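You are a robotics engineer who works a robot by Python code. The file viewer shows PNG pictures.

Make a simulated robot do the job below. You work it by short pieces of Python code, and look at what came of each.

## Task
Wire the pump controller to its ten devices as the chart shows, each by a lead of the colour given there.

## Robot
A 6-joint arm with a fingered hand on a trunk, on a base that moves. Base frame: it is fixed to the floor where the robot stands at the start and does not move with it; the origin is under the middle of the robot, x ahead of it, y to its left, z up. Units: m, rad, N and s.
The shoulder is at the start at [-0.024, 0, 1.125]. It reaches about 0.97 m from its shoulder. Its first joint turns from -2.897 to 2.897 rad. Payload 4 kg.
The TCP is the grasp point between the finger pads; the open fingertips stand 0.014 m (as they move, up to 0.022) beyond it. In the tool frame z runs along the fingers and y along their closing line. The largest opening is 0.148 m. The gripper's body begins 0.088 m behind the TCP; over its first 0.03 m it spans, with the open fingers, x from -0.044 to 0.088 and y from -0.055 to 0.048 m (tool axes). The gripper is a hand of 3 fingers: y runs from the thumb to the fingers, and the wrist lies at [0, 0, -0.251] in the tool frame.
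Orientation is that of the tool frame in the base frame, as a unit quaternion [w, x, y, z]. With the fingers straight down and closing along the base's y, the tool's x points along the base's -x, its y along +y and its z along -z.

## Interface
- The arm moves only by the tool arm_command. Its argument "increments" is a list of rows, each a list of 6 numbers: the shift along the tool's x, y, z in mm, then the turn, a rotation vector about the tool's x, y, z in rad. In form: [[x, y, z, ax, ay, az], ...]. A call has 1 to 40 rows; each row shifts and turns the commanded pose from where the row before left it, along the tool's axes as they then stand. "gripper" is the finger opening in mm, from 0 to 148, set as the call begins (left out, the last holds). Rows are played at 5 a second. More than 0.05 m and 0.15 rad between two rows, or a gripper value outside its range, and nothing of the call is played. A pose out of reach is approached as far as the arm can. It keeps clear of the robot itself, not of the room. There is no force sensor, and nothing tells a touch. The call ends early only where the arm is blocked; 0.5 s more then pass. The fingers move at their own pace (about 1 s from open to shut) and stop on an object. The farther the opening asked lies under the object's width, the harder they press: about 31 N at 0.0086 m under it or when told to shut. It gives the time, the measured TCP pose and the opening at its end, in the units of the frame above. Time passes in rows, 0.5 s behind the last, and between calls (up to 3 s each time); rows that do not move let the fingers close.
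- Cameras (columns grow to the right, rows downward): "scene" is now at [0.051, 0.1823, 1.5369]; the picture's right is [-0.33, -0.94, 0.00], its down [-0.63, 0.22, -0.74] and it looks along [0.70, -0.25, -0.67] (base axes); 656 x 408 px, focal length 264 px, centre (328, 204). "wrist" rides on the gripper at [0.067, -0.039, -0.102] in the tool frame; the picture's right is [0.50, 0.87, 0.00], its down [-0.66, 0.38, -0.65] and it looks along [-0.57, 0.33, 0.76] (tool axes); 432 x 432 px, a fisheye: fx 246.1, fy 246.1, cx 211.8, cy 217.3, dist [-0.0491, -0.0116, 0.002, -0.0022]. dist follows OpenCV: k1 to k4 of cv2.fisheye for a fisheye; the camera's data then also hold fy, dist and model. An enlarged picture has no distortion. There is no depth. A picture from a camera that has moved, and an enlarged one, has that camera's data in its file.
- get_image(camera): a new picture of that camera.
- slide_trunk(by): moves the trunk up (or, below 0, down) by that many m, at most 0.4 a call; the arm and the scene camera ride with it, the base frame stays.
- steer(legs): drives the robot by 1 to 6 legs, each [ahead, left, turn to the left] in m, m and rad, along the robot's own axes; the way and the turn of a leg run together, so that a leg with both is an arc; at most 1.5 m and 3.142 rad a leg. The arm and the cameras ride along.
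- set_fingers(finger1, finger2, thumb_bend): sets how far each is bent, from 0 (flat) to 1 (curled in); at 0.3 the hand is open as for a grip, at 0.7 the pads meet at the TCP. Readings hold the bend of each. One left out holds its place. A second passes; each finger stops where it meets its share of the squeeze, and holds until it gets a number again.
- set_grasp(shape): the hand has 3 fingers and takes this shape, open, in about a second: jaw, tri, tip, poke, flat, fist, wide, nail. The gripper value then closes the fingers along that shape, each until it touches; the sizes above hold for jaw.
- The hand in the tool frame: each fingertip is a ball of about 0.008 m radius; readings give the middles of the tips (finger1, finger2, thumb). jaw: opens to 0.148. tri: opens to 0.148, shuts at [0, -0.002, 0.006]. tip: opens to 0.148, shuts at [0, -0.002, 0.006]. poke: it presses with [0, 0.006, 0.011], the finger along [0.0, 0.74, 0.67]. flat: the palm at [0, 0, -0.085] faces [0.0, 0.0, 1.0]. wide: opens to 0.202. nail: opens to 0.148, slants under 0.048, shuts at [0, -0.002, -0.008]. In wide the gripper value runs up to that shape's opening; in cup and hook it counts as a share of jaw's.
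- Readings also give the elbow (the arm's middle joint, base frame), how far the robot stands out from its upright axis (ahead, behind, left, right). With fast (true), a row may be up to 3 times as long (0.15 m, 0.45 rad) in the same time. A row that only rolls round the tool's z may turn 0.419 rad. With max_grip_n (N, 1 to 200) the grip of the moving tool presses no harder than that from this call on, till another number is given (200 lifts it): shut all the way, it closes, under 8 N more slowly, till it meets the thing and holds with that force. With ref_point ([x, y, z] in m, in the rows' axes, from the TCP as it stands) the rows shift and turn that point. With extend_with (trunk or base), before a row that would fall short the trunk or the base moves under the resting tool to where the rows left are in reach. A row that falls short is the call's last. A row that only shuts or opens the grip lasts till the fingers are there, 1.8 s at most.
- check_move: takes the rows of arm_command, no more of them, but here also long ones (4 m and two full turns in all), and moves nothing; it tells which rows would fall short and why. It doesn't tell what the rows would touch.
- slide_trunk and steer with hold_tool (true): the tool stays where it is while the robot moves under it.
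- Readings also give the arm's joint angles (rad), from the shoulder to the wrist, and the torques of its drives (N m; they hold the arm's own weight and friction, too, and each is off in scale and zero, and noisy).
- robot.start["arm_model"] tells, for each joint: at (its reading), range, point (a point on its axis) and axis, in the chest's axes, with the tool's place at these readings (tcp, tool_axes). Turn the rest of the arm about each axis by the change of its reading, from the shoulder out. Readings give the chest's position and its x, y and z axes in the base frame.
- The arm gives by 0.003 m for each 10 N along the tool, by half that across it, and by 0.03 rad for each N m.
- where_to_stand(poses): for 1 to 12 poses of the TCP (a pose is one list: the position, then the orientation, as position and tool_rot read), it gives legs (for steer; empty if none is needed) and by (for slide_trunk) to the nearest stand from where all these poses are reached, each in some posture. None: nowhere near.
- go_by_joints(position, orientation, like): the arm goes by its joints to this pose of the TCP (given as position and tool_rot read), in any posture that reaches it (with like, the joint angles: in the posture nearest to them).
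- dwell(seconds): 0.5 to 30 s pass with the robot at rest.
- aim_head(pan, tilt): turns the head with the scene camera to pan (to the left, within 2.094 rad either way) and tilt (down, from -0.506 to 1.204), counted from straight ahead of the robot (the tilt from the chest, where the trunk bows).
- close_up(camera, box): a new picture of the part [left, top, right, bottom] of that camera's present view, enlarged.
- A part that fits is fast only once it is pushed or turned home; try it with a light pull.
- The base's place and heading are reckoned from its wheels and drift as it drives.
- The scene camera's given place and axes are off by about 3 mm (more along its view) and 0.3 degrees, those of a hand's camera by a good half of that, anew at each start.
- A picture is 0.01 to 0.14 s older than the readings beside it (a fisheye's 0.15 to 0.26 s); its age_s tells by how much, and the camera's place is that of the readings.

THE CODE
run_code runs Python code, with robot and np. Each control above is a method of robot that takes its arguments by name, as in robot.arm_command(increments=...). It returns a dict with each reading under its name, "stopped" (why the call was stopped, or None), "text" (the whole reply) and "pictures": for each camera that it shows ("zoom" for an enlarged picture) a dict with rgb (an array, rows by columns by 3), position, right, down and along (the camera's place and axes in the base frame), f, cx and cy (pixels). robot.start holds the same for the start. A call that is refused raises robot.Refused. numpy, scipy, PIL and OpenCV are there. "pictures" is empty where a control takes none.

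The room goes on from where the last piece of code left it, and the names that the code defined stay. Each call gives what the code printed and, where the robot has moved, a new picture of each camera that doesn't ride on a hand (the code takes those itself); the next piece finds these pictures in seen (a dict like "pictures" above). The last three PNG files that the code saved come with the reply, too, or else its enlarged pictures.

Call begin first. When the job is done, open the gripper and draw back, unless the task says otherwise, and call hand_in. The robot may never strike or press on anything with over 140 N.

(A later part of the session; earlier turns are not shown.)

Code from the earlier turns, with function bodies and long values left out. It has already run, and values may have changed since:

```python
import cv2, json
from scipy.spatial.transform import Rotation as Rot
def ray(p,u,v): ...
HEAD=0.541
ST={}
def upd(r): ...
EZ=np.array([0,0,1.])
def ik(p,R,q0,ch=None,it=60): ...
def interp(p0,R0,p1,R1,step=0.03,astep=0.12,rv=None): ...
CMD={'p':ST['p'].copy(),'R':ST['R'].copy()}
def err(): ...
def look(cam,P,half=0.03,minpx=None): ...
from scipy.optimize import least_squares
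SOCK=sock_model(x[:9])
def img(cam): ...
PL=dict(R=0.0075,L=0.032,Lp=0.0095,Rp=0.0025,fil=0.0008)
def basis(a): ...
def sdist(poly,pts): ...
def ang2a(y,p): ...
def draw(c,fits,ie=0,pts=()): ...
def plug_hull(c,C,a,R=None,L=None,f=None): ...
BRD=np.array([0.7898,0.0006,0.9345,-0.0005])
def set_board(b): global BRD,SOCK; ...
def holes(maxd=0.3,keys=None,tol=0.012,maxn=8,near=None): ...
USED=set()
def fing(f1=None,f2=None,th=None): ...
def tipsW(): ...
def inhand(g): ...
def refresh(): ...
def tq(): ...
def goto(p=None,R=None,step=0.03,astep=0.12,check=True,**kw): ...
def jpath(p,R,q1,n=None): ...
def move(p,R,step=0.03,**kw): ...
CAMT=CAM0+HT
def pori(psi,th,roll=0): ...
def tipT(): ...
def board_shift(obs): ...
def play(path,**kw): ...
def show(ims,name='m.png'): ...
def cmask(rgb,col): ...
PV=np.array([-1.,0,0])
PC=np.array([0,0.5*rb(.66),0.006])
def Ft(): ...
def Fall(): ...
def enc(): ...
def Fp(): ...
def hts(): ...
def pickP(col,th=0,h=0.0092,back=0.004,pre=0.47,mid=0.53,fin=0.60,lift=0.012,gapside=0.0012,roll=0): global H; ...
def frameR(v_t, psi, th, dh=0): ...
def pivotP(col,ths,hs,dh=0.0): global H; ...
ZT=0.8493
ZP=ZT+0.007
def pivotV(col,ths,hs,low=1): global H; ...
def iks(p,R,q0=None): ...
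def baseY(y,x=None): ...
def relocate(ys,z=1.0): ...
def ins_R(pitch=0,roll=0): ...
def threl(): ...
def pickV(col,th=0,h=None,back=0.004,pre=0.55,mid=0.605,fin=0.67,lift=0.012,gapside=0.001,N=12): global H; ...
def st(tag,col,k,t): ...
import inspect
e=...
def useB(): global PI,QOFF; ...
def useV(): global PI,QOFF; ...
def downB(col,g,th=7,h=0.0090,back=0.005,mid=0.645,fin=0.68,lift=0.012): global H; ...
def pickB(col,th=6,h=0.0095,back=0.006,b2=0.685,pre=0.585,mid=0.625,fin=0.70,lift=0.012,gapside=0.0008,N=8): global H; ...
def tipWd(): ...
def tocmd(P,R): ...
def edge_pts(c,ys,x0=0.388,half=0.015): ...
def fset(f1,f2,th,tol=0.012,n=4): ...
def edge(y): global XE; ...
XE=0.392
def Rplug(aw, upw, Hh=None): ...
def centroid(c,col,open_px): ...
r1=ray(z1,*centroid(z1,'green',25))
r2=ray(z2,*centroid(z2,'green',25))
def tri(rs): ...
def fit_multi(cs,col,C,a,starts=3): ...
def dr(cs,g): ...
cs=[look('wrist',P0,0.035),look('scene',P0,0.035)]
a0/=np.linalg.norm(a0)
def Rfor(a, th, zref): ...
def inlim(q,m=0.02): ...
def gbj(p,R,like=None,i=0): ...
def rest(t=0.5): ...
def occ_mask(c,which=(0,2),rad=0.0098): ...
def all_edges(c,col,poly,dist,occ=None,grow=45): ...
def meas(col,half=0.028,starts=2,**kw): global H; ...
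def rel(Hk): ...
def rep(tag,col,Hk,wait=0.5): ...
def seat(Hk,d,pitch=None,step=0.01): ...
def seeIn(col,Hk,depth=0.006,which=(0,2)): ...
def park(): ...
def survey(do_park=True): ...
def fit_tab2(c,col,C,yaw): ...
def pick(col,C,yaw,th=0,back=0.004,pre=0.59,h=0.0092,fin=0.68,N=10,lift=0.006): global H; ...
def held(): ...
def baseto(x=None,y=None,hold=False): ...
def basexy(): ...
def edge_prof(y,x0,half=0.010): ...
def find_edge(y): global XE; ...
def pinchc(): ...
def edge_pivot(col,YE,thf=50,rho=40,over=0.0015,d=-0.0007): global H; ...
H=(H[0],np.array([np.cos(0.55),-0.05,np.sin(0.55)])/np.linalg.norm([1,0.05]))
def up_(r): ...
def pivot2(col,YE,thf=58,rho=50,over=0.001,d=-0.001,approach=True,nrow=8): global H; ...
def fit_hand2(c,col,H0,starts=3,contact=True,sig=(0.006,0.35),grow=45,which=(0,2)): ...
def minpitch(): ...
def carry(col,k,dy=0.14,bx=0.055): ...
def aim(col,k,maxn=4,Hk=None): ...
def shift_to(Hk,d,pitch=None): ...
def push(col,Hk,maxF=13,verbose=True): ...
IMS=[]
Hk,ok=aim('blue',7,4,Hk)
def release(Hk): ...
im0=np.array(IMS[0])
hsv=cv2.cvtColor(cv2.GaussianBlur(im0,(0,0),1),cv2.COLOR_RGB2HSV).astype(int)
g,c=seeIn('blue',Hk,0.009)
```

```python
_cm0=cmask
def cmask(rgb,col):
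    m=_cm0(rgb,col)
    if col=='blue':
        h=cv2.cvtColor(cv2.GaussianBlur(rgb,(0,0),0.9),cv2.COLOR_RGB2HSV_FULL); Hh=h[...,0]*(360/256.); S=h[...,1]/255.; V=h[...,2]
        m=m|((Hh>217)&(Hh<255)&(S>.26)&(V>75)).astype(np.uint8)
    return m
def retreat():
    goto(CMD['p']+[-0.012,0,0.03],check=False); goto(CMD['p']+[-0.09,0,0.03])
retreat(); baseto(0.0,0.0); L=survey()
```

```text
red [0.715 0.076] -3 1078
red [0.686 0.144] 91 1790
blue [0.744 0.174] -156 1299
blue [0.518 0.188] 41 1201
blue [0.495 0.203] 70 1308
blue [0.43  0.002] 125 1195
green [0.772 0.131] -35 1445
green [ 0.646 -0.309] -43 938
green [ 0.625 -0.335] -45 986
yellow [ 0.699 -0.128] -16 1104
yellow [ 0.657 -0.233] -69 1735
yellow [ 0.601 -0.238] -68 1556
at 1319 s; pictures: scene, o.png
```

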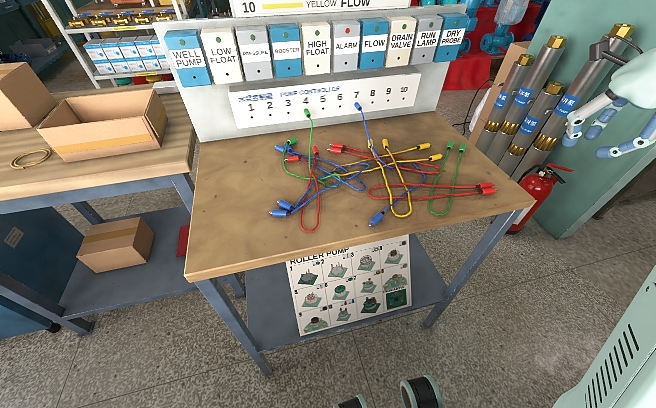

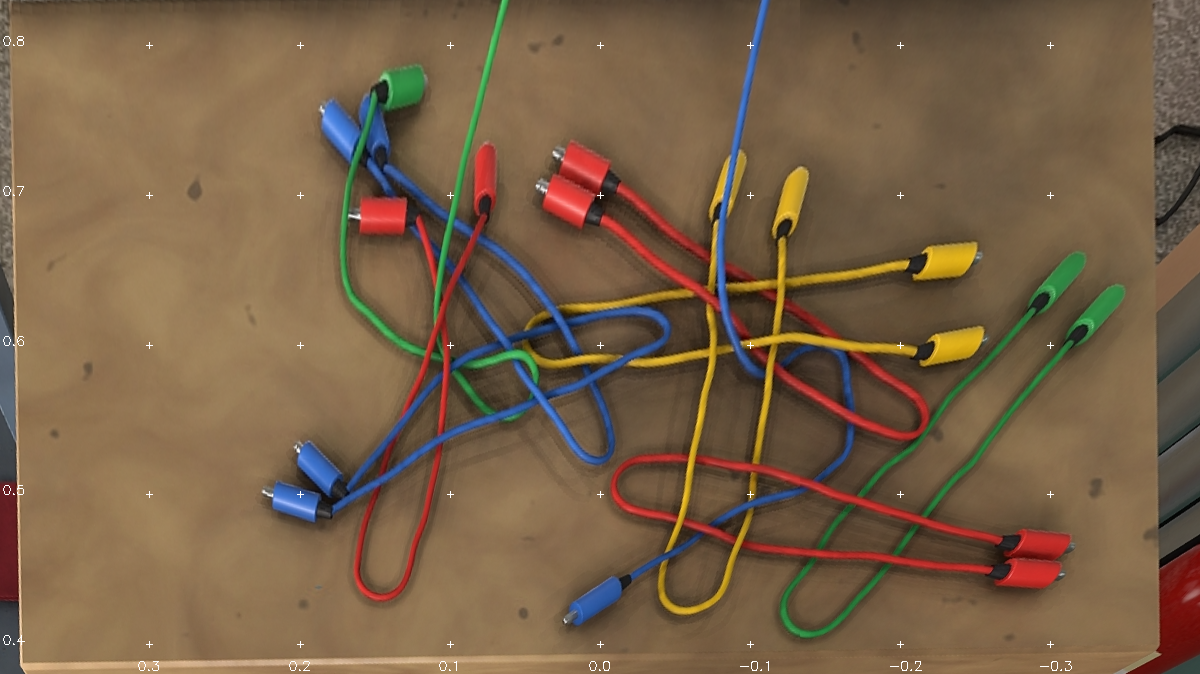

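```python
def offs():
    C,a=H; F=np.array(ST['r']['fingertips']); up=np.cross(PV,a); up/=np.linalg.norm(up); up*=np.sign(-up[2]); return (F-C)@up*1e3
def plugW(): return ST['p']+ST['R']@H[0], np.degrees(np.arctan2(*(ST['R']@H[1])[[1,0]]))
def cur_yaw():
    y=plugW()[1]; return y if y>-85 else y+360
def drag(P,yaw,z=0.008,step=0.02):
    # carry the held plug low over the table; yaw is turned the way the wrist allows
    y0=cur_yaw(); P0=CMD['p']+CMD['R']@H[0]; P1=np.array([P[0],P[1],ZP+z]); R0=CMD['R']; nn=int(max(np.linalg.norm(P1-P0)/step,abs(yaw-y0)/7.5,1))+1
    Rl=Rplug(ang2a(np.radians(y0),0),EZ); dR=Rot.from_matrix(Rl@R0.T).as_rotvec(); path=[]
    for i in range(1,nn+1):
        s=i/nn; R=Rot.from_rotvec(EZ*np.radians(yaw-y0)*s).as_matrix()@Rot.from_rotvec(dR*s).as_matrix()@R0; Q=P0+(P1-P0)*s; Q[2]=P0[2]+(P1[2]-P0[2])*min(1,i/2)
        path.append((Q-R@H[0],R))
    q=ST['q']
    for pp,RR in path:
        q,e=ik(pp,RR,q)
        if e>1e-3 or not inlim(q): raise RuntimeError('drag path not ok %s'%np.round(q,2))
    play(path)
def setdown():
    P=CMD['p']+CMD['R']@H[0]; goto(CMD['p']+[0,0,ZP+0.0008-P[2]],check=False,step=0.006)
def stage(col,YE,z=0.008,via=None):
    if via is not None: drag(via[:2],via[2],z)
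    drag([XE+0.016,YE],90,z); setdown()
    if not held(): print('LOST in drag'); return False
    baseto(-0.075,YE+0.17,hold=True); rest(); g,c=meas(col,starts=2); IMS.append(draw(c,[g])); print('staged',g['ok'],enc())
    return g['ok'] and held()
def turn(col,YE,thf=52,rho=47,over=0.0005,d=-0.001):
    global H
    find_edge(YE); aw=np.array([0,1.,0]); Pe=np.array([XE+d,YE,ZP])
    def hp(Hh,r,dz=0): R=Rplug(aw,up_(r),Hh); return Pe+[0,0,dz]-R@Hh[0],R
    path=interp(CMD['p'],CMD['R'],*hp(H,0,0.001),0.008,0.1)+[hp(H,r,0.001*(1-r/rho)) for r in np.linspace(0,rho,8)[1:]]
    Pc=pinchc(); back=(H[0]-Pc)@H[1]; th0=threl(); H0=H; q0=H0[0]-H0[1]*back-Pc
    for s in np.linspace(0,1,9)[1:]:
        t=np.radians(th0+(thf-th0)*s); a=np.array([np.cos(t),H0[1][1]*(1-s),np.sin(t)]); a/=np.linalg.norm(a); upv=np.array([np.sin(t),0,-np.cos(t)])
        Hh=(Pc+q0*(1-s)+upv*over*min(1,2*s)+a*back,a); path.append(hp(Hh,rho))
    play(path); t=np.radians(thf-14); a=np.array([np.cos(t),0,np.sin(t)]); H=(Pc+a*back,a); g,c=meas(col,starts=3)
    print('turned',g['ok'],enc(),np.round((g['C']-Pe)*1e3,1),np.round(err()[0],1)); IMS.append(draw(c,[g])); return g['ok'] and held()
def liftoff(col):
    goto(CMD['p']+up_(40)*0.005,step=0.003,max_grip_n=14,check=False); fing(None,None,0.705); goto(CMD['p']+up_(40)*0.008+[0.012,0,0.03]); rest()
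    g,c=meas(col,starts=3); print('lifted',g['ok'],enc()); IMS.append(draw(c,[g])); return g['ok'] and held()
IMS=[]; move([0.45,0.0,0.98],pori(30,0)); baseto(-0.05,0.27)
ok=pick('blue',[0.495,0.203],72,back=0.0015)
ok=ok and stage('blue',0.10)
ok=ok and turn('blue',0.10)
ok=ok and liftoff('blue')
print(ok); show(IMS)
```

```text
hover C [0.4942 0.205  0.8566] yaw 72.0 pitch 0.3 n 140 med 0.14
pick False z 4.3 th_rel 0.0 beta 0.0 th(-0.7 -10.5 2.1) f2(-8.3 13.4 2.8) f1(6.7 14.8 2.6) [12.4 11.5 10.1] [10.7 11.4 11.5]
False
at 1337 s; pictures: scene, m.png
```

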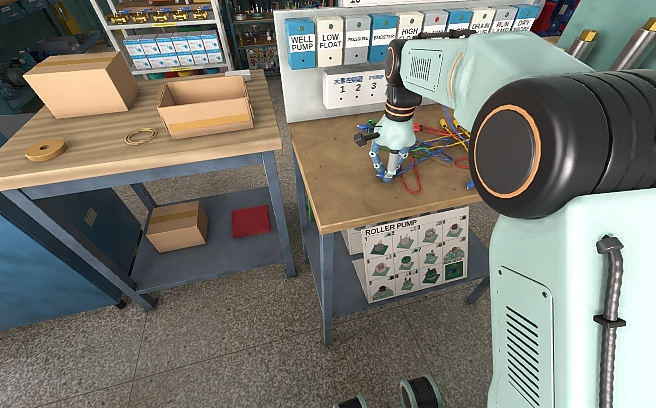

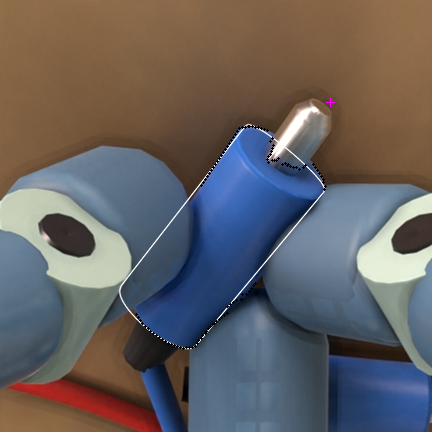

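```python
_ae0=all_edges
def all_edges(c,col,poly,dist,occ=None,grow=45):
    E=_ae0(c,col,poly,dist,occ,grow)
    if len(E)<20: return E
    hull=cv2.convexHull(E.astype(np.float32)); d=np.array([cv2.pointPolygonTest(hull,(float(u),float(v)),True) for u,v in E])
    keep=d<3.5
    return E[keep] if keep.sum()>0.55*len(E) else E
IMS=[]; g,c=meas('blue',starts=3); print(g['ok'],g['n'],len(g['E'][0]),enc()); IMS.append(draw(c,[g]))
ok=g['ok'] and stage('blue',0.10)
ok=ok and turn('blue',0.10)
ok=ok and liftoff('blue')
print(ok); show(IMS)
```

```text
True 67 81 th_rel -1.9 beta 1.6 th(-2.1 -12.3 2.2) f2(-9.0 11.8 3.2) f1(6.0 12.8 2.5)
staged True th_rel -2.1 beta 2.1 th(-1.9 -12.6 2.8) f2(-8.6 11.5 3.8) f1(6.5 12.4 3.0)
edge [[ 0.3931 19.5628]
 [ 0.3924 18.847 ]]
turned True th_rel 42.9 beta -5.6 th(-8.2 -14.4 15.5) f2(-13.3 9.0 10.2) f1(-2.9 5.0 20.7) [13.2  5.6 -3.4] [-1.7 -2.5  1.5]
lifted False th_rel 42.9 beta -5.6 th(-8.0 -8.2 15.0) f2(-15.6 10.5 5.1) f1(-5.1 1.7 22.1)
False
at 1349 s; pictures: scene, m.png
```

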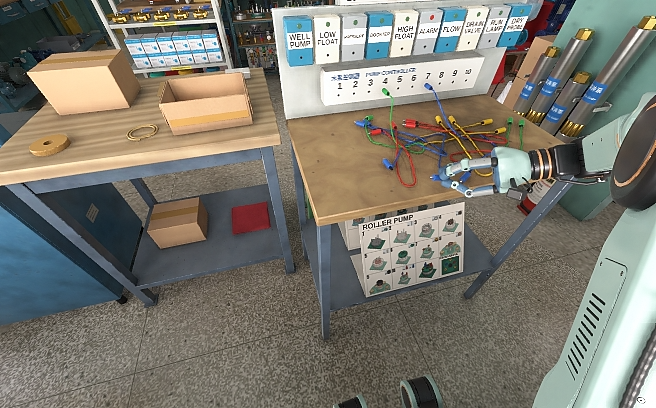

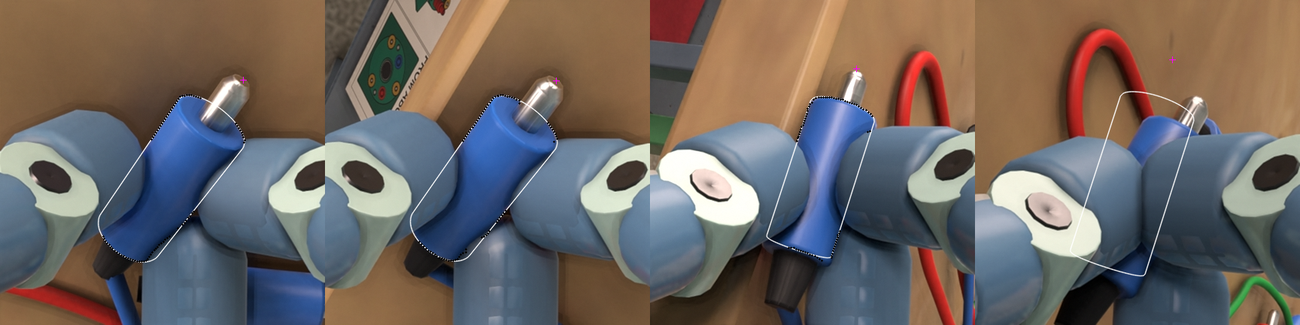

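```python
src=inspect.getsource(pick).replace("lift=0.006):","lift=0.006,edge=False):").replace("    o,d=c['position']","    if edge: find_edge(g['C'][1])\n    o,d=c['position']"); exec(src); PICKSRC=src
def turn(col,YE,thf=52,rho=48,over=0.0,press=0.001):
    global H
    aw=np.array([0,1.,0]); A=np.array([XE,YE,ZT])
    def hp(Hh,r,off=0): R=Rplug(aw,up_(r),Hh); return A+up_(r)*(0.007+off)-R@Hh[0],R
    path=interp(CMD['p'],CMD['R'],*hp(H,4,0.005),0.012,0.12)+[hp(H,10,0.001)]+[hp(H,r,-press) for r in np.linspace(10,rho,7)[1:]]
    Pc=pinchc(); back=(H[0]-Pc)@H[1]; th0=threl(); H0=H; q0=H0[0]-H0[1]*back-Pc
    for s in np.linspace(0,1,9)[1:]:
        t=np.radians(th0+(thf-th0)*s); a=np.array([np.cos(t),H0[1][1]*(1-s),np.sin(t)]); a/=np.linalg.norm(a); upv=np.array([np.sin(t),0,-np.cos(t)])
        Hh=(Pc+q0*(1-s)+upv*over*s+a*back,a); path.append(hp(Hh,rho,-press*(1-s)))
    play(path); t=np.radians(thf-14); a=np.array([np.cos(t),0,np.sin(t)]); H=(Pc+a*back,a); g,c=meas(col,starts=3)
    print('turned',g['ok'],enc(),np.round((g['C']-A)*1e3,1),np.round(err()[0],1),np.round(hts(),1)); IMS.append(draw(c,[g])); return g['ok'] and abs(offs().mean())<6
def liftoff(col):
    goto(CMD['p']+up_(45)*0.005,step=0.003,max_grip_n=14,check=False); fing(None,None,0.705); goto(CMD['p']+up_(45)*0.008+[0.012,0,0.03]); rest()
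    g,c=meas(col,starts=3); print('lifted',g['ok'],enc()); IMS.append(draw(c,[g])); return g['ok'] and held()
IMS=[]; fing(None,None,0.55); move([0.42,0.10,0.92],pori(90,0))
ok=pick('blue',[0.406,0.105],95,back=0.0015,edge=True)
ok=ok and turn('blue',plugW()[0][1])
ok=ok and liftoff('blue')
print(ok); show(IMS)
```

```text
hover C [0.4228 0.125  0.8578] yaw 61.1 pitch -1.7 n 117 med 0.05
edge [[ 0.3905 23.5144]
 [ 0.3902 26.492 ]]
pick True z 6.0 th_rel 0.8 beta 4.9 th(-3.1 -11.9 3.3) f2(-9.0 12.5 4.0) f1(4.6 11.7 3.3) [12.1 10.6  9.5] [12.2 13.  12.1]
turned True th_rel 40.9 beta 13.7 th(-7.4 -10.7 12.4) f2(-10.7 11.8 6.4) f1(2.0 7.0 19.2) [-1.1  3.4 -0.5] [-4.8 -2.1  1.3] [-1.8  9.2 17.7]
False
at 1367 s; pictures: scene, m.png
```

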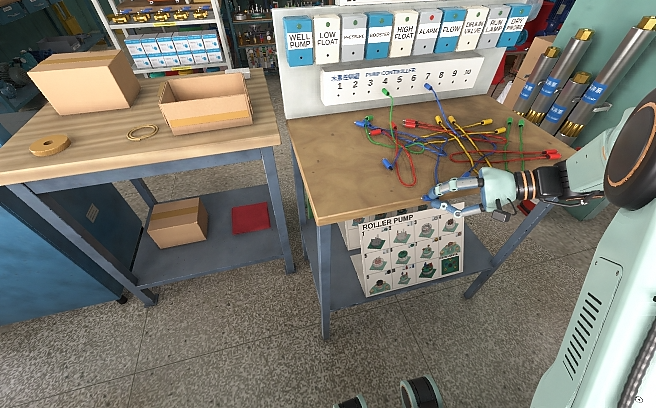

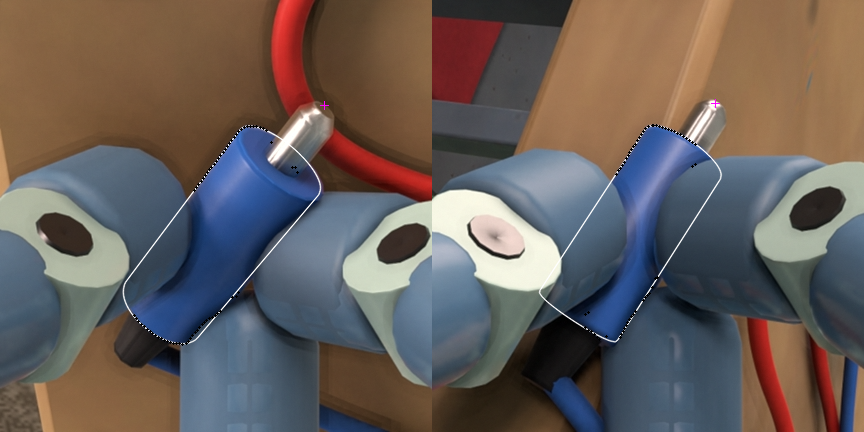

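```python
P=np.array([XE,0.128,ZP]); print(Fall(),(tipsW()-[XE,0,ZT])*1e3,XE,tq())
z=look('scene',P,0.035); show([z,look('scene',P+[0.06,0,0],0.12),look('wrist',P,0.05)])
```

```text
[  9.1   3.    6.   -9.4   5.4   6.9   0.1 -16.1   7.2] [[-10.3225 122.9182  17.6524]
 [  2.4654 112.226    9.2283]
 [-17.372  118.4021  -1.7682]] 0.39034999999999753 [  0.68 -16.97   0.17  -6.25   1.56   0.25   0.05]
at 1367 s; pictures: m.png
```

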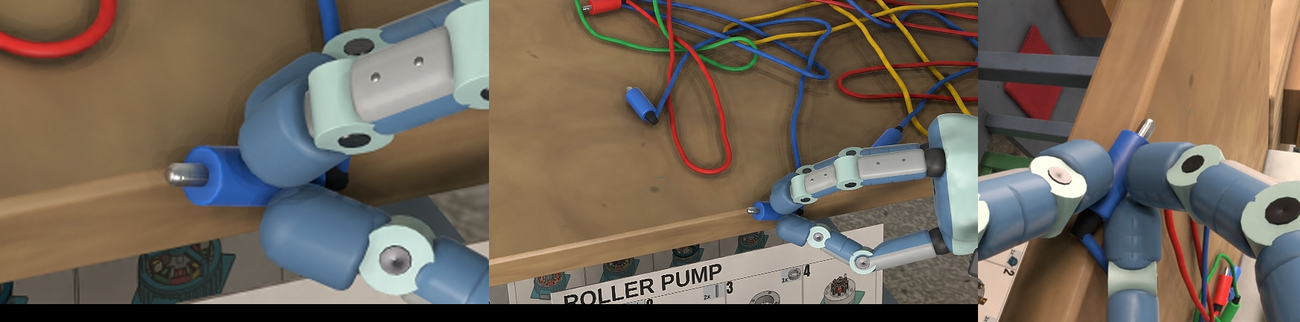

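```python
XE=0.3926; A=np.array([XE,0,ZT]); IMS=[]
def tipsA(): return np.round((tipsW()-[XE,0,ZT])[:,[0,2]].ravel()*1e3,1)
fing(None,None,0.625); rest(); H=(H[0]-np.array([-np.sin(0.7),0,np.cos(0.7)])*0.006,H[1]); g,c=meas('blue',starts=3,contact=False); print(g['ok'],enc(),np.round((g['C']-A)*1e3,1),g['a'],tipsA(),np.round(err()[0],1)); IMS+=[draw(c,[g]),look('scene',P,0.035)]; show(IMS)
```

```text
False th_rel 40.9 beta 13.7 th(-8.5 -16.6 7.5) f2(-8.9 11.3 1.0) f1(0.2 8.4 11.4) [ -4.9 126.6   1.5] [-0.0153  0.9641  0.2651] [ -7.4  15.    2.3   7.8 -21.6  -7.5] [-2.  -0.2 -0.7]
at 1370 s; pictures: scene, m.png
```

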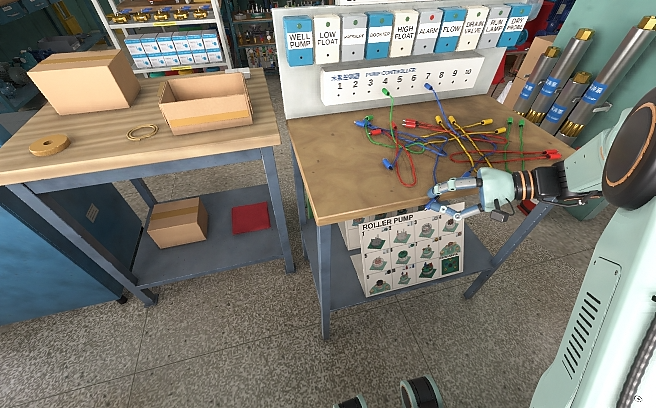

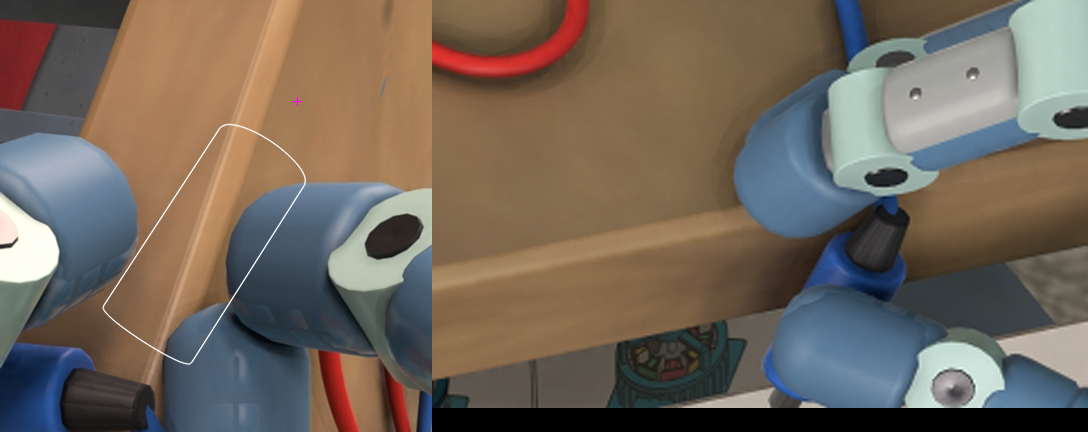

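```python
goto(CMD['p']+[-0.015,0,0.004],check=False); goto(CMD['p']+[-0.01,-0.01,0.03],check=False); rest()
P0=np.array([0.38,0.11,0.822]); z1=look('wrist',P0,0.05); z2=look('scene',P0,0.05)
r1=ray(z1,*centroid(z1,'blue',25)); r2=ray(z2,*centroid(z2,'blue',25)); P0,e=tri([r1,r2]); print(P0,e)
def fit_multi(cs,col,C,a,starts=3,occ=None):
    e1,e2=basis(a); Es=[all_edges(c,col,plug_hull(c,C,a),np.linalg.norm(C-c['position']),occ if i==0 else None,60) for i,c in enumerate(cs)]
    def un(x): v=a+x[3]*e1+x[4]*e2; return x[:3],v/np.linalg.norm(v)
    def res(x):
        CC,aa=un(x); return np.concatenate([sdist(plug_hull(c,CC,aa,R=0.00692),E) for c,E in zip(cs,Es) if len(E)]+[(CC-C)/0.008,x[3:]/0.5])
    best=None; rs=np.random.RandomState(0)
    for i in range(starts):
        x=np.r_[C,0,0]+(i>0)*rs.randn(5)*[.002,.002,.002,.25,.25]
        for fs in (8,2,0.7):
            s=least_squares(res,x,loss='cauchy',f_scale=fs,x_scale=[1e-3]*3+[.05]*2,max_nfev=25); x=s.x
        if best is None or s.cost<best.cost: best=s
    CC,aa=un(best.x); m=sum(len(E) for E in Es); rr=np.abs(best.fun[:m]); n=int((rr<1.2).sum())
    return dict(C=CC.copy(),a=aa,yaw=np.degrees(np.arctan2(aa[1],aa[0])),pitch=np.degrees(np.arcsin(aa[2])),R=0.00692,L=PL['L'],n=n,med=float(np.median(rr)) if m else 9,E=Es,ok=n>35 and n>0.5*m)
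cs=[look('wrist',P0,0.035),look('scene',P0,0.035)]; a0=np.array([-0.3,0.2,-1]); a0/=np.linalg.norm(a0)
g=fit_multi(cs,'blue',P0,a0,4); print(g['C'],g['a'],g['n'],g['med']); show(dr(cs,g)+[z2])
```

```text
Traceback (most recent call last):
  File "code146", line 3, in <module>
    r1=ray(z1,*centroid(z1,'blue',25)); r2=ray(z2,*centroid(z2,'blue',25)); P0,e=tri([r1,r2]); print(P0,e)
               ~~~~~~~~^^^^^^^^^^^^^^
  File "code108", line 5, in centroid
    n,lab,stt,ce=cv2.connectedComponentsWithStats(m); i=1+np.argmax(stt[1:,4]); return ce[i]+0.5
                                                          ~~~~~~~~~^^^^^^^^^^^
ValueError: attempt to get argmax of an empty sequence
at 1372 s; pictures: scene, 2372_zoom.png, 2374_zoom.png
```

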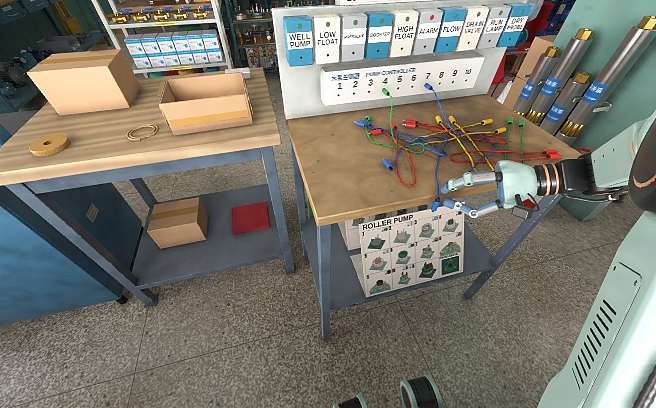

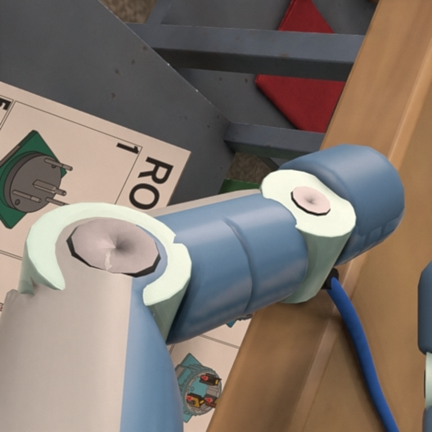

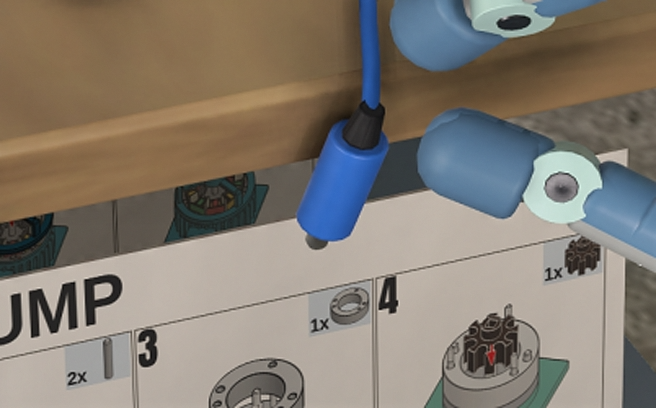

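```python
goto(CMD['p']+[-0.01,-0.045,-0.02],check=False); rest()
P0=np.array([0.38,0.115,0.825]); z1=look('wrist',P0,0.05); z2=look('scene',P0,0.05)
r1=ray(z1,*centroid(z1,'blue',25)); r2=ray(z2,*centroid(z2,'blue',25)); P0,e=tri([r1,r2]); print(P0,e)
def fit_multi(cs,col,C,a,starts=3,occ=None):
    e1,e2=basis(a); Es=[all_edges(c,col,plug_hull(c,C,a),np.linalg.norm(C-c['position']),occ if i==0 else None,60) for i,c in enumerate(cs)]
    def un(x): v=a+x[3]*e1+x[4]*e2; return x[:3],v/np.linalg.norm(v)
    def res(x):
        CC,aa=un(x); return np.concatenate([sdist(plug_hull(c,CC,aa,R=0.00692),E) for c,E in zip(cs,Es) if len(E)]+[(CC-C)/0.008,x[3:]/0.5])
    best=None; rs=np.random.RandomState(0)
    for i in range(starts):
        x=np.r_[C,0,0]+(i>0)*rs.randn(5)*[.002,.002,.002,.25,.25]
        for fs in (8,2,0.7):
            s=least_squares(res,x,loss='cauchy',f_scale=fs,x_scale=[1e-3]*3+[.05]*2,max_nfev=25); x=s.x
        if best is None or s.cost<best.cost: best=s
    CC,aa=un(best.x); m=sum(len(E) for E in Es); rr=np.abs(best.fun[:m]); n=int((rr<1.2).sum())
    return dict(C=CC.copy(),a=aa,yaw=np.degrees(np.arctan2(aa[1],aa[0])),pitch=np.degrees(np.arcsin(aa[2])),R=0.00692,L=PL['L'],n=n,med=float(np.median(rr)) if m else 9,E=Es,ok=n>35 and n>0.5*m)
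cs=[look('wrist',P0,0.035),look('scene',P0,0.035)]; a0=np.array([-0.2,0.1,-1]); a0/=np.linalg.norm(a0)
g=fit_multi(cs[:1],'blue',P0,a0,4,occ_mask(cs[0])); print(g['C'],g['a'],g['n'],g['med']); show(dr(cs[:1],g)+[draw(cs[1],[dict(g,E=[[]])]),z1])
```

```text
[0.3831 0.106  0.8238] [np.float64(0.0007259534427167682), np.float64(0.0007259534427168755)]
[0.3802 0.1018 0.8269] [ 0.0205  0.0114 -0.9997] 69 0.05546476408019885
at 1374 s; pictures: scene, m.png
```

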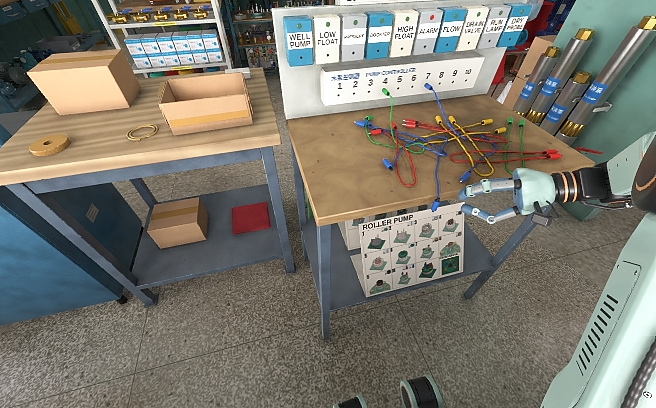

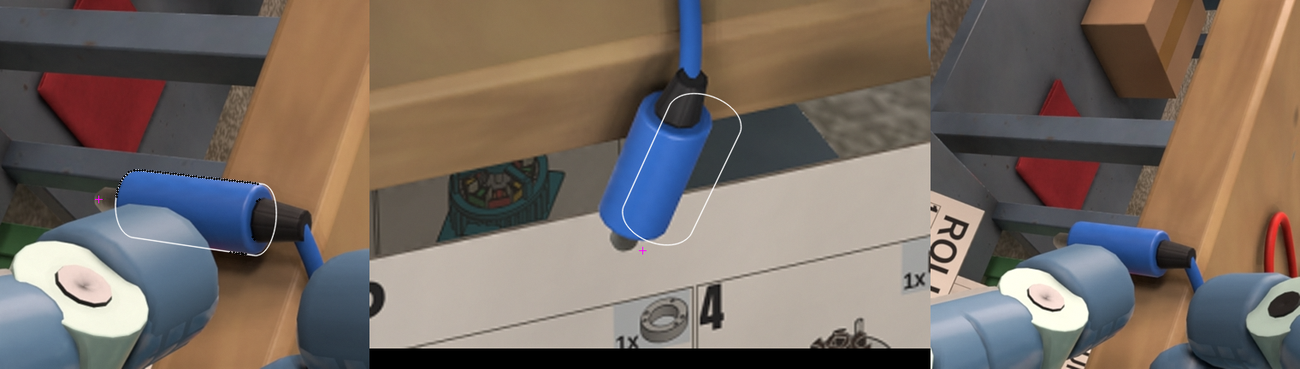

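```python
gD=dict(C=np.array([0.3825,0.105,0.8245]),a=np.array([0,0,-1.]))
def Rdang(a,th,phi): return Rfor(a,th,np.array([np.cos(np.radians(phi)),np.sin(np.radians(phi)),0]))
R=Rdang(gD['a'],32,9); p=gD['C']-R@PC; b=basexy()
for bx in (-0.2,-0.25,-0.3):
    for by in (0.1,0.27,-0.05):
        print(bx,by,[[np.round(s[[0,1,3,4,5,6]],2).tolist() for s in iks(p-R[:,2]*d+[b[0]-bx,b[1]-by,0],R)] for d in (0.05,0)])
```

```text
-0.2 0.1 [[[0.1, -0.06, 2.31, -0.58, -0.42, -1.14], [0.1, -0.06, 2.31, 2.56, 0.42, 2.0]], [[0.07, 0.08, 2.2, -0.48, -0.43, -1.24], [0.07, 0.08, 2.2, 2.67, 0.43, 1.91]]]
-0.2 0.27 [[[0.59, 0.08, 2.15, 1.87, 0.71, 2.45], [0.59, 0.08, 2.15, -1.27, -0.71, -0.69]], [[0.51, 0.2, 2.06, 1.97, 0.66, 2.39], [0.51, 0.2, 2.06, -1.17, -0.66, -0.75]]]
-0.2 -0.05 [[[-0.37, -0.01, 2.25, 0.58, -0.41, -2.08], [-0.37, -0.01, 2.25, -2.56, 0.41, 1.06]], [[-0.34, 0.13, 2.14, 0.49, -0.42, -2.0], [-0.34, 0.13, 2.14, -2.65, 0.42, 1.14]]]
-0.25 0.1 [[[0.09, 0.04, 2.16, -0.62, -0.37, -1.09], [0.09, 0.04, 2.16, 2.52, 0.37, 2.05]], [[0.07, 0.18, 2.04, -0.54, -0.37, -1.16], [0.06, 0.18, 2.04, 2.6, 0.37, 1.98]]]
-0.25 0.27 [[[0.52, 0.17, 2.0, 1.85, 0.64, 2.52], [0.52, 0.17, 2.0, -1.29, -0.64, -0.62]], [[0.46, 0.28, 1.9, 1.92, 0.6, 2.48], [0.46, 0.28, 1.9, -1.22, -0.6, -0.66]]]
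-0.25 -0.05 [[[-0.32, 0.09, 2.1, 0.55, -0.34, -2.07], [-0.32, 0.09, 2.1, -2.59, 0.34, 1.07]], [[-0.3, 0.22, 1.98, 0.49, -0.34, -2.02], [-0.3, 0.22, 1.98, -2.65, 0.34, 1.12]]]
-0.3 0.1 [[[0.08, 0.15, 1.99, -0.71, -0.31, -0.99], [0.08, 0.15, 1.99, 2.43, 0.31, 2.15]], [[0.06, 0.28, 1.86, -0.65, -0.3, -1.04], [0.06, 0.28, 1.86, 2.49, 0.3, 2.1]]]
-0.3 0.27 [[[0.47, 0.26, 1.84, 1.8, 0.58, 2.62], [0.47, 0.26, 1.84, -1.34, -0.58, -0.52]], [[0.41, 0.37, 1.72, 1.84, 0.54, 2.61], [0.41, 0.37, 1.72, -1.31, -0.54, -0.53]]]
-0.3 -0.05 [[[-0.28, 0.19, 1.94, 0.56, -0.27, -2.1], [-0.28, 0.19, 1.94, -2.58, 0.27, 1.04]], [[-0.27, 0.32, 1.8, 0.52, -0.26, -2.07], [-0.27, 0.32, 1.8, -2.62, 0.26, 1.07]]]
at 1374 s; pictures: none, as the robot has not moved
```

```python
def jmove(p,R,i=0,pos6=True):
    S=iks(np.array(p,float),R); S=[s for s in S if s[5]>0] or S; path=jpath(np.array(p,float),R,S[0])
    if path is None: raise RuntimeError('no joint path')
    play(path)
def dangle_look(col,gD,th=32,phi=9):
    R=Rdang(gD['a'],th,phi); p=gD['C']-R@PC; v=R@(CAMT-PC-np.array([0.008,0,0.004])); v/=np.linalg.norm(v)
    goto(p+v*0.04,R); rest(); c1=look('wrist',gD['C'],0.04)
    r1=ray(c1,*centroid(c1,col,25)); C=r1[0]+r1[1]*((gD['C']-r1[0])@r1[1]); c1=look('wrist',C,0.032)
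    g=fit_multi([c1],col,C,gD['a'],3,occ_mask(c1)); print('dangle',g['ok'],np.round(g['C'],4),np.round(g['a'],2),g['n'],round(g['med'],2),'standoff %.1f'%((XE-g['C'][0])*1e3)); IMS.extend(dr([c1],g)); return g
IMS=[]; goto(CMD['p']+[0.0,0,0.10],check=False); baseto(-0.2,0.27); fset(0.705,0.705,0.55,tol=0.016)
move([0.40,0.10,0.95],pori(60,0)); jmove(p-R[:,2]*0.05+[0.03,0,0.10],R); print(np.round(ST['q'],2)); goto(p-R[:,2]*0.05+[0,0,0.02],R)
g=dangle_look('blue',gD); IMS+=[img('wrist'),look('scene',gD['C'],0.05)]; show(IMS)
```

```text
[ 0.58 -0.    0.    1.92  1.5   0.67  2.94]
dangle True [0.3809 0.1042 0.826 ] [ 0.04  0.   -1.  ] 83 0.42 standoff 11.7
at 1395 s; pictures: scene, m.png
```

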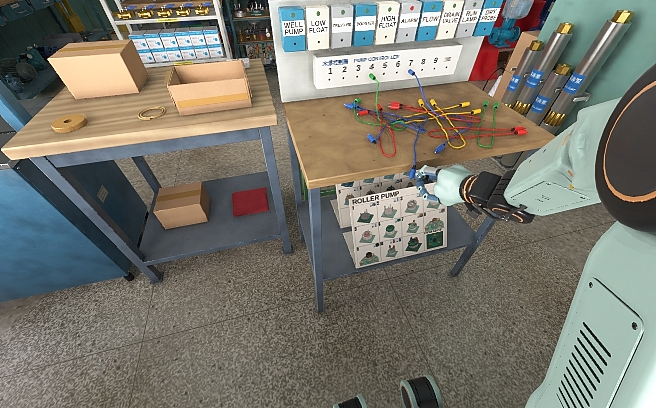

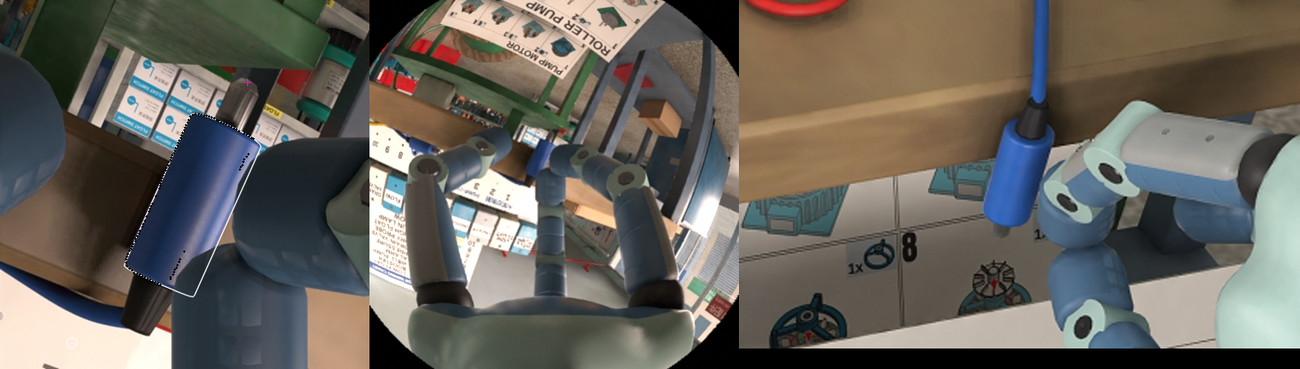

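```python
def dangle_grab(col,g,th=32,phi=9,back=0.002,deep=0.0):
    global H
    a=g['a']; R=Rdang(a,th,phi); lat=R[:,1]; n_=np.cross(lat,a); n_*=np.sign(n_@R[:,2])
    goto(g['C']+lat*0.006-R@PC-n_*0.022,R,step=0.012); rest(); c=look('wrist',g['C'],0.03); g2=fit_multi([c],col,g['C'],a,2,occ_mask(c)); IMS.extend(dr([c],g2))
    print(' near',g2['ok'],np.round(g2['C'],4),np.round(g2['a'],2),g2['n'],round(g2['med'],2))
    if not g2['ok']: return False
    C=g2['C']; e=0.7*(CMD['p']-ST['p'])
    goto(C-a*back+lat*0.003-R@PC-n_*0.006+e,R,step=0.008,check=False,max_grip_n=14); goto(C-a*back+lat*0.001-R@PC+n_*deep+e,R,step=0.004,check=False); fing(None,None,0.61); refresh()
    H=inhand(g2); g3,c=meas(col,starts=2,contact=False); print(' in',g3['ok'],enc(),tipsA(),np.round(err()[0],1)); IMS.append(draw(c,[g3]))
    return g3['ok']
IMS=[]; print(dangle_grab('blue',g)); IMS.append(look('scene',gD['C'],0.04)); show(IMS)
```

```text
near False [0.3838 0.1048 0.8266] [-0.02  0.06 -1.  ] 45 2.23
False
at 1396 s; pictures: scene, m.png
```

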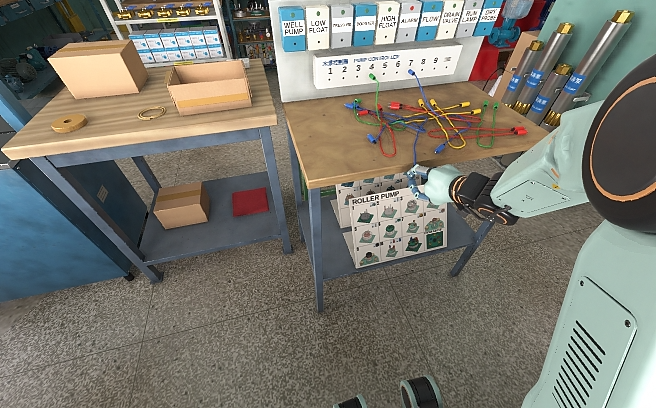

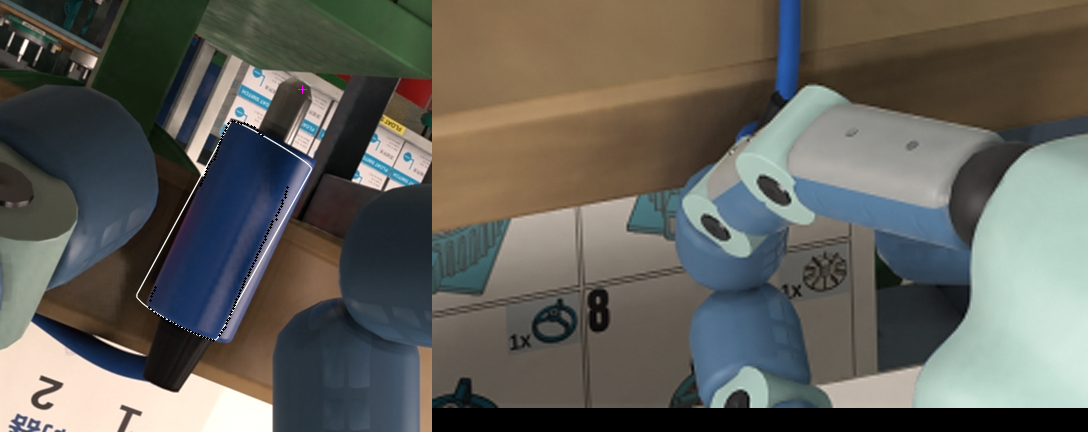

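```python
def cmask(rgb,col):
    m=_cm0(rgb,col)
    h=cv2.cvtColor(cv2.GaussianBlur(rgb.astype(np.float32)/255,(0,0),1.1),cv2.COLOR_RGB2HSV); Hh,S,V=h[...,0],h[...,1],h[...,2]*255
    if col=='blue': m=m|((((Hh>217)&(S>.26))|((Hh>221)&(S>.16)&(V>60)))&(Hh<290)&(V>28)).astype(np.uint8)
    return m
IMS=[]; print(dangle_grab('blue',g)); IMS.append(look('scene',gD['C'],0.04)); show(IMS)
```

```text
near True [0.3804 0.1047 0.826 ] [-0.05 -0.01 -1.  ] 107 0.16
 in True th_rel 29.8 beta -6.2 th(1.5 -21.8 2.8) f2(-10.8 13.4 -0.5) f1(2.8 14.5 7.2) [-20.3 -27.4 -12.7 -13.9 -10.7 -22.6] [-2.5 -3.8  0.4]
True
at 1400 s; pictures: scene, m.png
```

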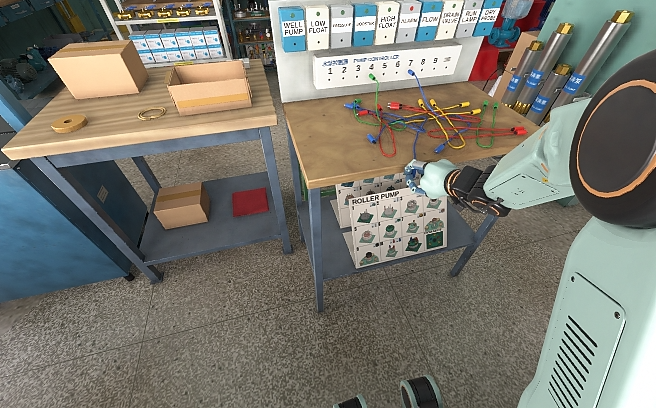

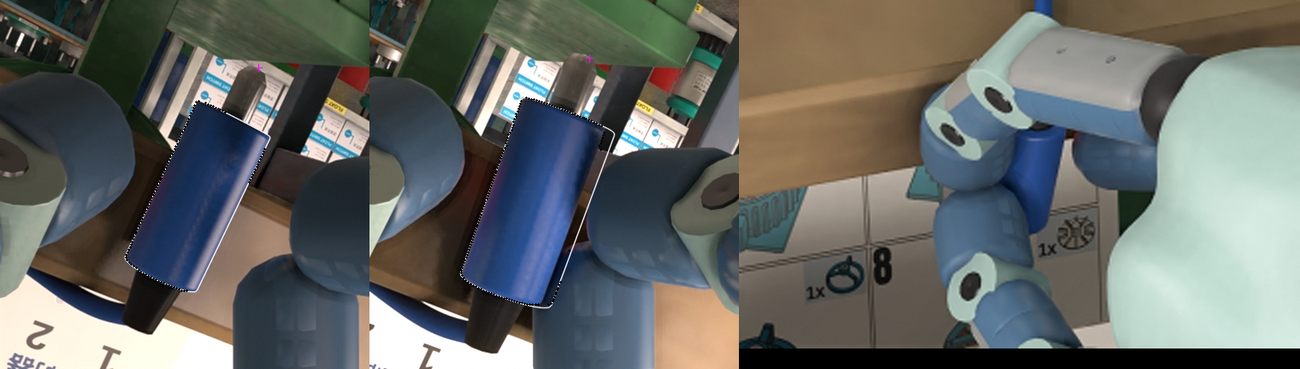

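```python
IMS=[]; C=ST['p']+ST['R']@H[0]; a=np.array([-0.02,0,-1.]); a/=np.linalg.norm(a); R=Rdang(a,32,1); lat=R[:,1]
goto(CMD['p']-[0.004,0,0],check=False); goto(C-a*0.002+lat*0.001-R@PC-[0.002,0,0],R,check=False); fing(None,None,0.615); goto(CMD['p']+[0.0025,0,0],check=False); rest()
g3,c=meas('blue',starts=2,contact=False); print(' in',g3['ok'],enc(),tipsA(),np.round(err()[0],1)); IMS.append(draw(c,[g3]))
fing(None,None,0.70); g3,c=meas('blue',starts=2); print(' closed',g3['ok'],enc(),tipsA(),np.round(err()[0],1),Fall()); IMS.append(draw(c,[g3]))
goto(CMD['p']+[-0.004,0,0],check=False); fing(None,None,0.70); g3,c=meas('blue',starts=2); print(' off',g3['ok'],enc(),tipsA(),np.round(err()[0],1),Fall()); IMS.append(draw(c,[g3])); show(IMS)
```

```text
in True th_rel 30.9 beta -5.6 th(-1.4 -15.0 -0.6) f2(-8.5 14.0 -2.8) f1(2.5 15.0 5.1) [-18.1 -26.8  -9.8 -16.  -11.7 -20.6] [-2.6 -2.2  0.8]
 closed True th_rel 31.6 beta 5.2 th(-1.9 -15.3 -1.3) f2(-7.4 13.8 -3.0) f1(4.8 12.7 6.0) [-17.8 -25.2  -8.4 -13.2 -10.  -20.8] [-2.3 -3.3  2.4] [  7.9   4.1   5.5  -7.3   4.3   6.8   0.2 -24.3   9.4]
 off True th_rel 33.3 beta 0.3 th(-1.8 -11.8 -0.5) f2(-8.8 11.3 -3.0) f1(4.4 11.3 5.6) [-18.9 -27.3 -10.5 -14.  -12.4 -21.2] [ 0.5 -1.4  1.1] [  8.5   6.7   6.1  -7.3   6.6   6.    0.1 -16.4   7.8]
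at 1407 s; pictures: scene, m.png
```

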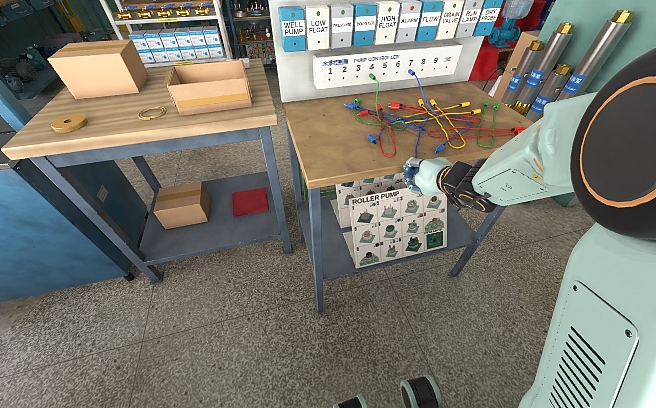

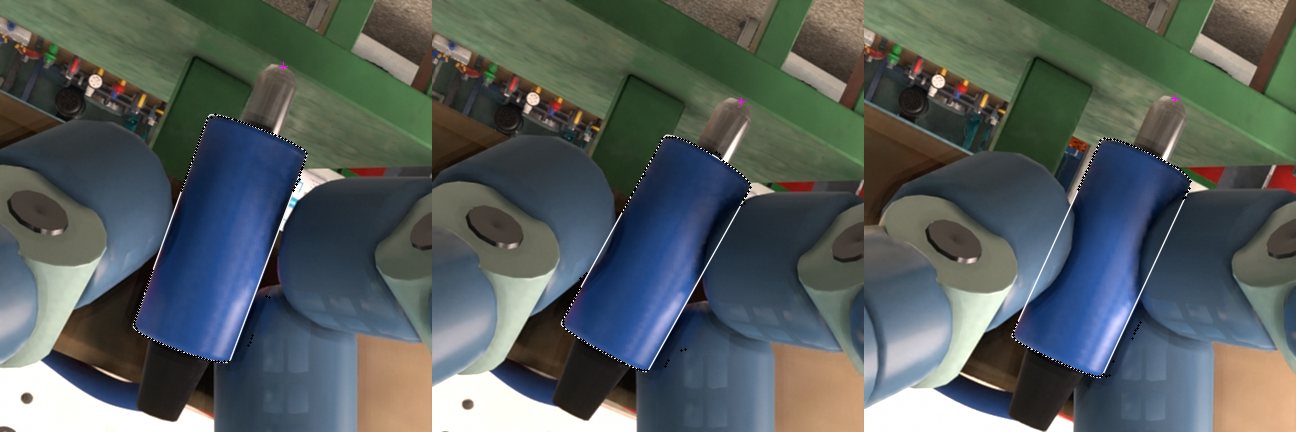

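```python
def carry2(col,k,dy=0.12,bx=0.055):
    n=ang2a(BRD[3],0); S=SOCK[k]; y0=CMD['p'][1]
    goto(CMD['p']+[-0.004,0,0.05],check=False); jmove([0.50,y0,0.95],pori(0,35))
    baseto(-0.06,hold=True); goto([0.58,y0+np.clip(S[1]-y0,-0.1,0.1),0.95])
    baseto(bx,float(np.clip(S[1]+dy,-0.25,0.3)),hold=True)
    g,c=meas(col); print('carry',g['ok'],enc())
    R=ins_R(minpitch()); move(tocmd(S-n*0.035,R),R)
def aim(col,k,maxn=4,Hk=None):
    global H
    rest(); Hs=H; g,c=meas(col,starts=2)
    if g['ok'] and g['n']<0.72*len(g['E'][0]):
        H=Hs; g2,c2=meas(col,starts=3)
        if g2['n']/len(g2['E'][0])>g['n']/len(g['E'][0]): g,c=g2,c2
        H=inhand(g)
    ob=holes(near=SOCK[k],maxn=maxn); res=[-1]
    if len(ob)>=3 or (len(ob)==2 and Hk is None): t,res=board_shift(ob); Hk=SOCK[k]+t
    elif len(ob)>=1 and Hk is not None:
        t0=Hk-SOCK[k]; A_=np.eye(3)*0.1; b_=A_@t0
        for kk,o,d,_ in ob: M=np.eye(3)-np.outer(d,d); A_=A_+M; b_=b_+M@(o-SOCK[kk])
        Hk=SOCK[k]+np.linalg.solve(A_,b_)
    d,an=rel(Hk); print('aim',g['ok'],'%d/%d'%(g['n'],len(g['E'][0])),[o[0] for o in ob],np.round((Hk-SOCK[k])*1e3,1),'res %.1f'%max(res),'tip',np.round(d,1),'ang',np.round(an,1),'th %.1f'%threl())
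    im=draw(c,[g],pts=[Hk]); return Hk,g['ok'],im
def insert(col,k):
    Hk,ok,im=aim(col,k,5); shift_to(Hk,-0.009,minpitch()); Hk,ok,im=aim(col,k,4,Hk); IMS.append(im)
    if not ok: return 'nofit',Hk
    r=push(col,Hk); print(r); return r,Hk
def finish(col,k,Hk):
    release(Hk); USED.add(k) if isinstance(USED,set) else USED.append(k)
    g,c=seeIn(col,Hk,0.009); dep=(g['C']+g['a']*0.0243-Hk)*1e3; print('final',g['ok'],g['n'],np.round(dep,1),np.round(g['a'],2)); IMS.append(draw(c,[g],pts=[Hk])); IMS.append(look('wrist',Hk,0.012)); return dep[0]
IMS=[]; carry2('blue',1); r,Hk=insert('blue',1)
if r[0]=='in' and r[1]>5: finish('blue',1,Hk)
show(IMS)
```

```text
carry True th_rel 33.4 beta -0.7 th(-1.4 -11.9 -0.1) f2(-8.5 12.7 -3.9) f1(2.8 10.9 5.3)
aim True 89/98 [2, 3, 5] [ 3.3 10.2 -1.4] res 1.6 tip [-41.6 -10.    2.2] ang [0.6 5.8] th 33.9
aim True 94/99 [1] [ 0.8 10.8 -2.4] res -1.0 tip [-4.6 -1.8  1.6] ang [-0.3  6. ] th 33.6
  push True tip [-1.8 -0.8  0.7] ang [-1.1  6.9] F 5.5 ex -3.7 slip 0.9 gap 23.1
('miss', np.float64(-1.762746118282922))
at 1430 s; pictures: scene, m.png
```

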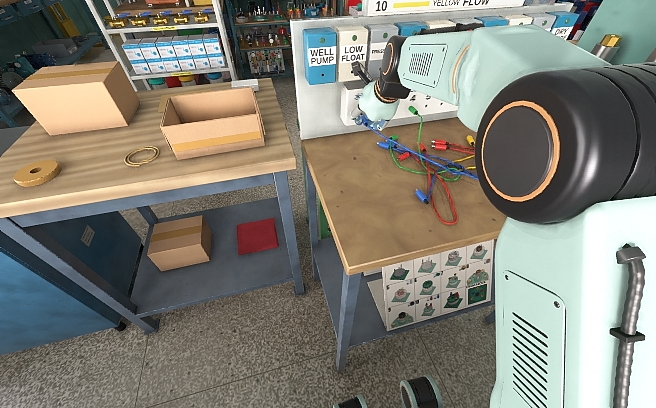

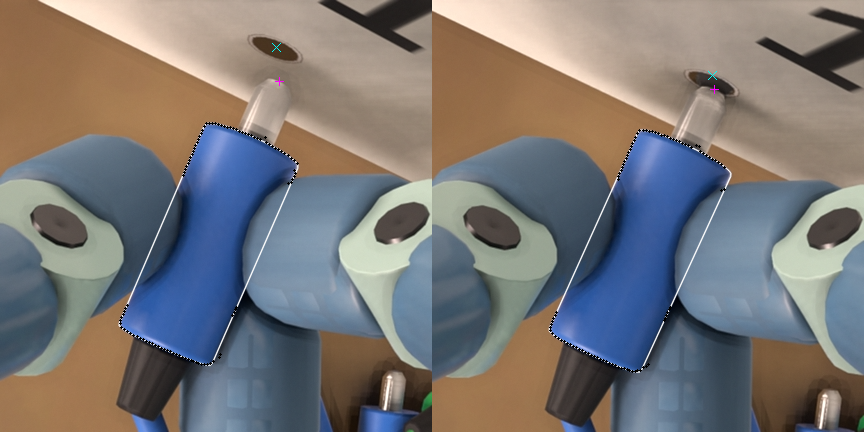

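```python
ZB=0.9352
def refit(ob,sxy=0.01,syaw=0.006,sz=0.0006):
    b0=np.array(BRD,float)
    def res(b):
        set_board(b); o_=[np.cross(SOCK[k]-o,d)/0.0004 for k,o,d,_ in ob]
        return np.concatenate(o_+[(b[:2]-b0[:2])/sxy,[(b[2]-ZB)/sz,(b[3]-b0[3])/syaw]])
    s=least_squares(res,b0,x_scale=[1e-3,1e-3,1e-3,0.01],loss='soft_l1',f_scale=2); set_board(s.x)
    return max(np.linalg.norm(np.cross(SOCK[k]-o,d)) for k,o,d,_ in ob)*1e3,s.x-b0
n=ang2a(BRD[3],0); goto(CMD['p']-n*0.04,check=False); rest()
ob=holes(near=SOCK[1],maxn=7,tol=0.018); print([o[0] for o in ob],refit(ob,0.02,0.02),BRD)
ob=holes(near=SOCK[1],maxn=7); print([o[0] for o in ob],refit(ob,0.02,0.02),BRD, ST['r']['robot x, y, heading'],HEAD)
```

```text
[1, 2, 3] (np.float64(0.11514372678254234), array([ 0.0041,  0.0117, -0.0001,  0.0203])) [0.7958 0.0171 0.9351 0.0208]
[1, 2, 3, 5] (np.float64(0.07533991616231996), array([0.0002, 0.0001, 0.    , 0.0014])) [0.796  0.0171 0.9351 0.0221] [0.1111, 0.1605, 0.552] 0.541
at 1431 s; pictures: scene, 2477_zoom.png, 2478_zoom.png, 2479_zoom.png
```

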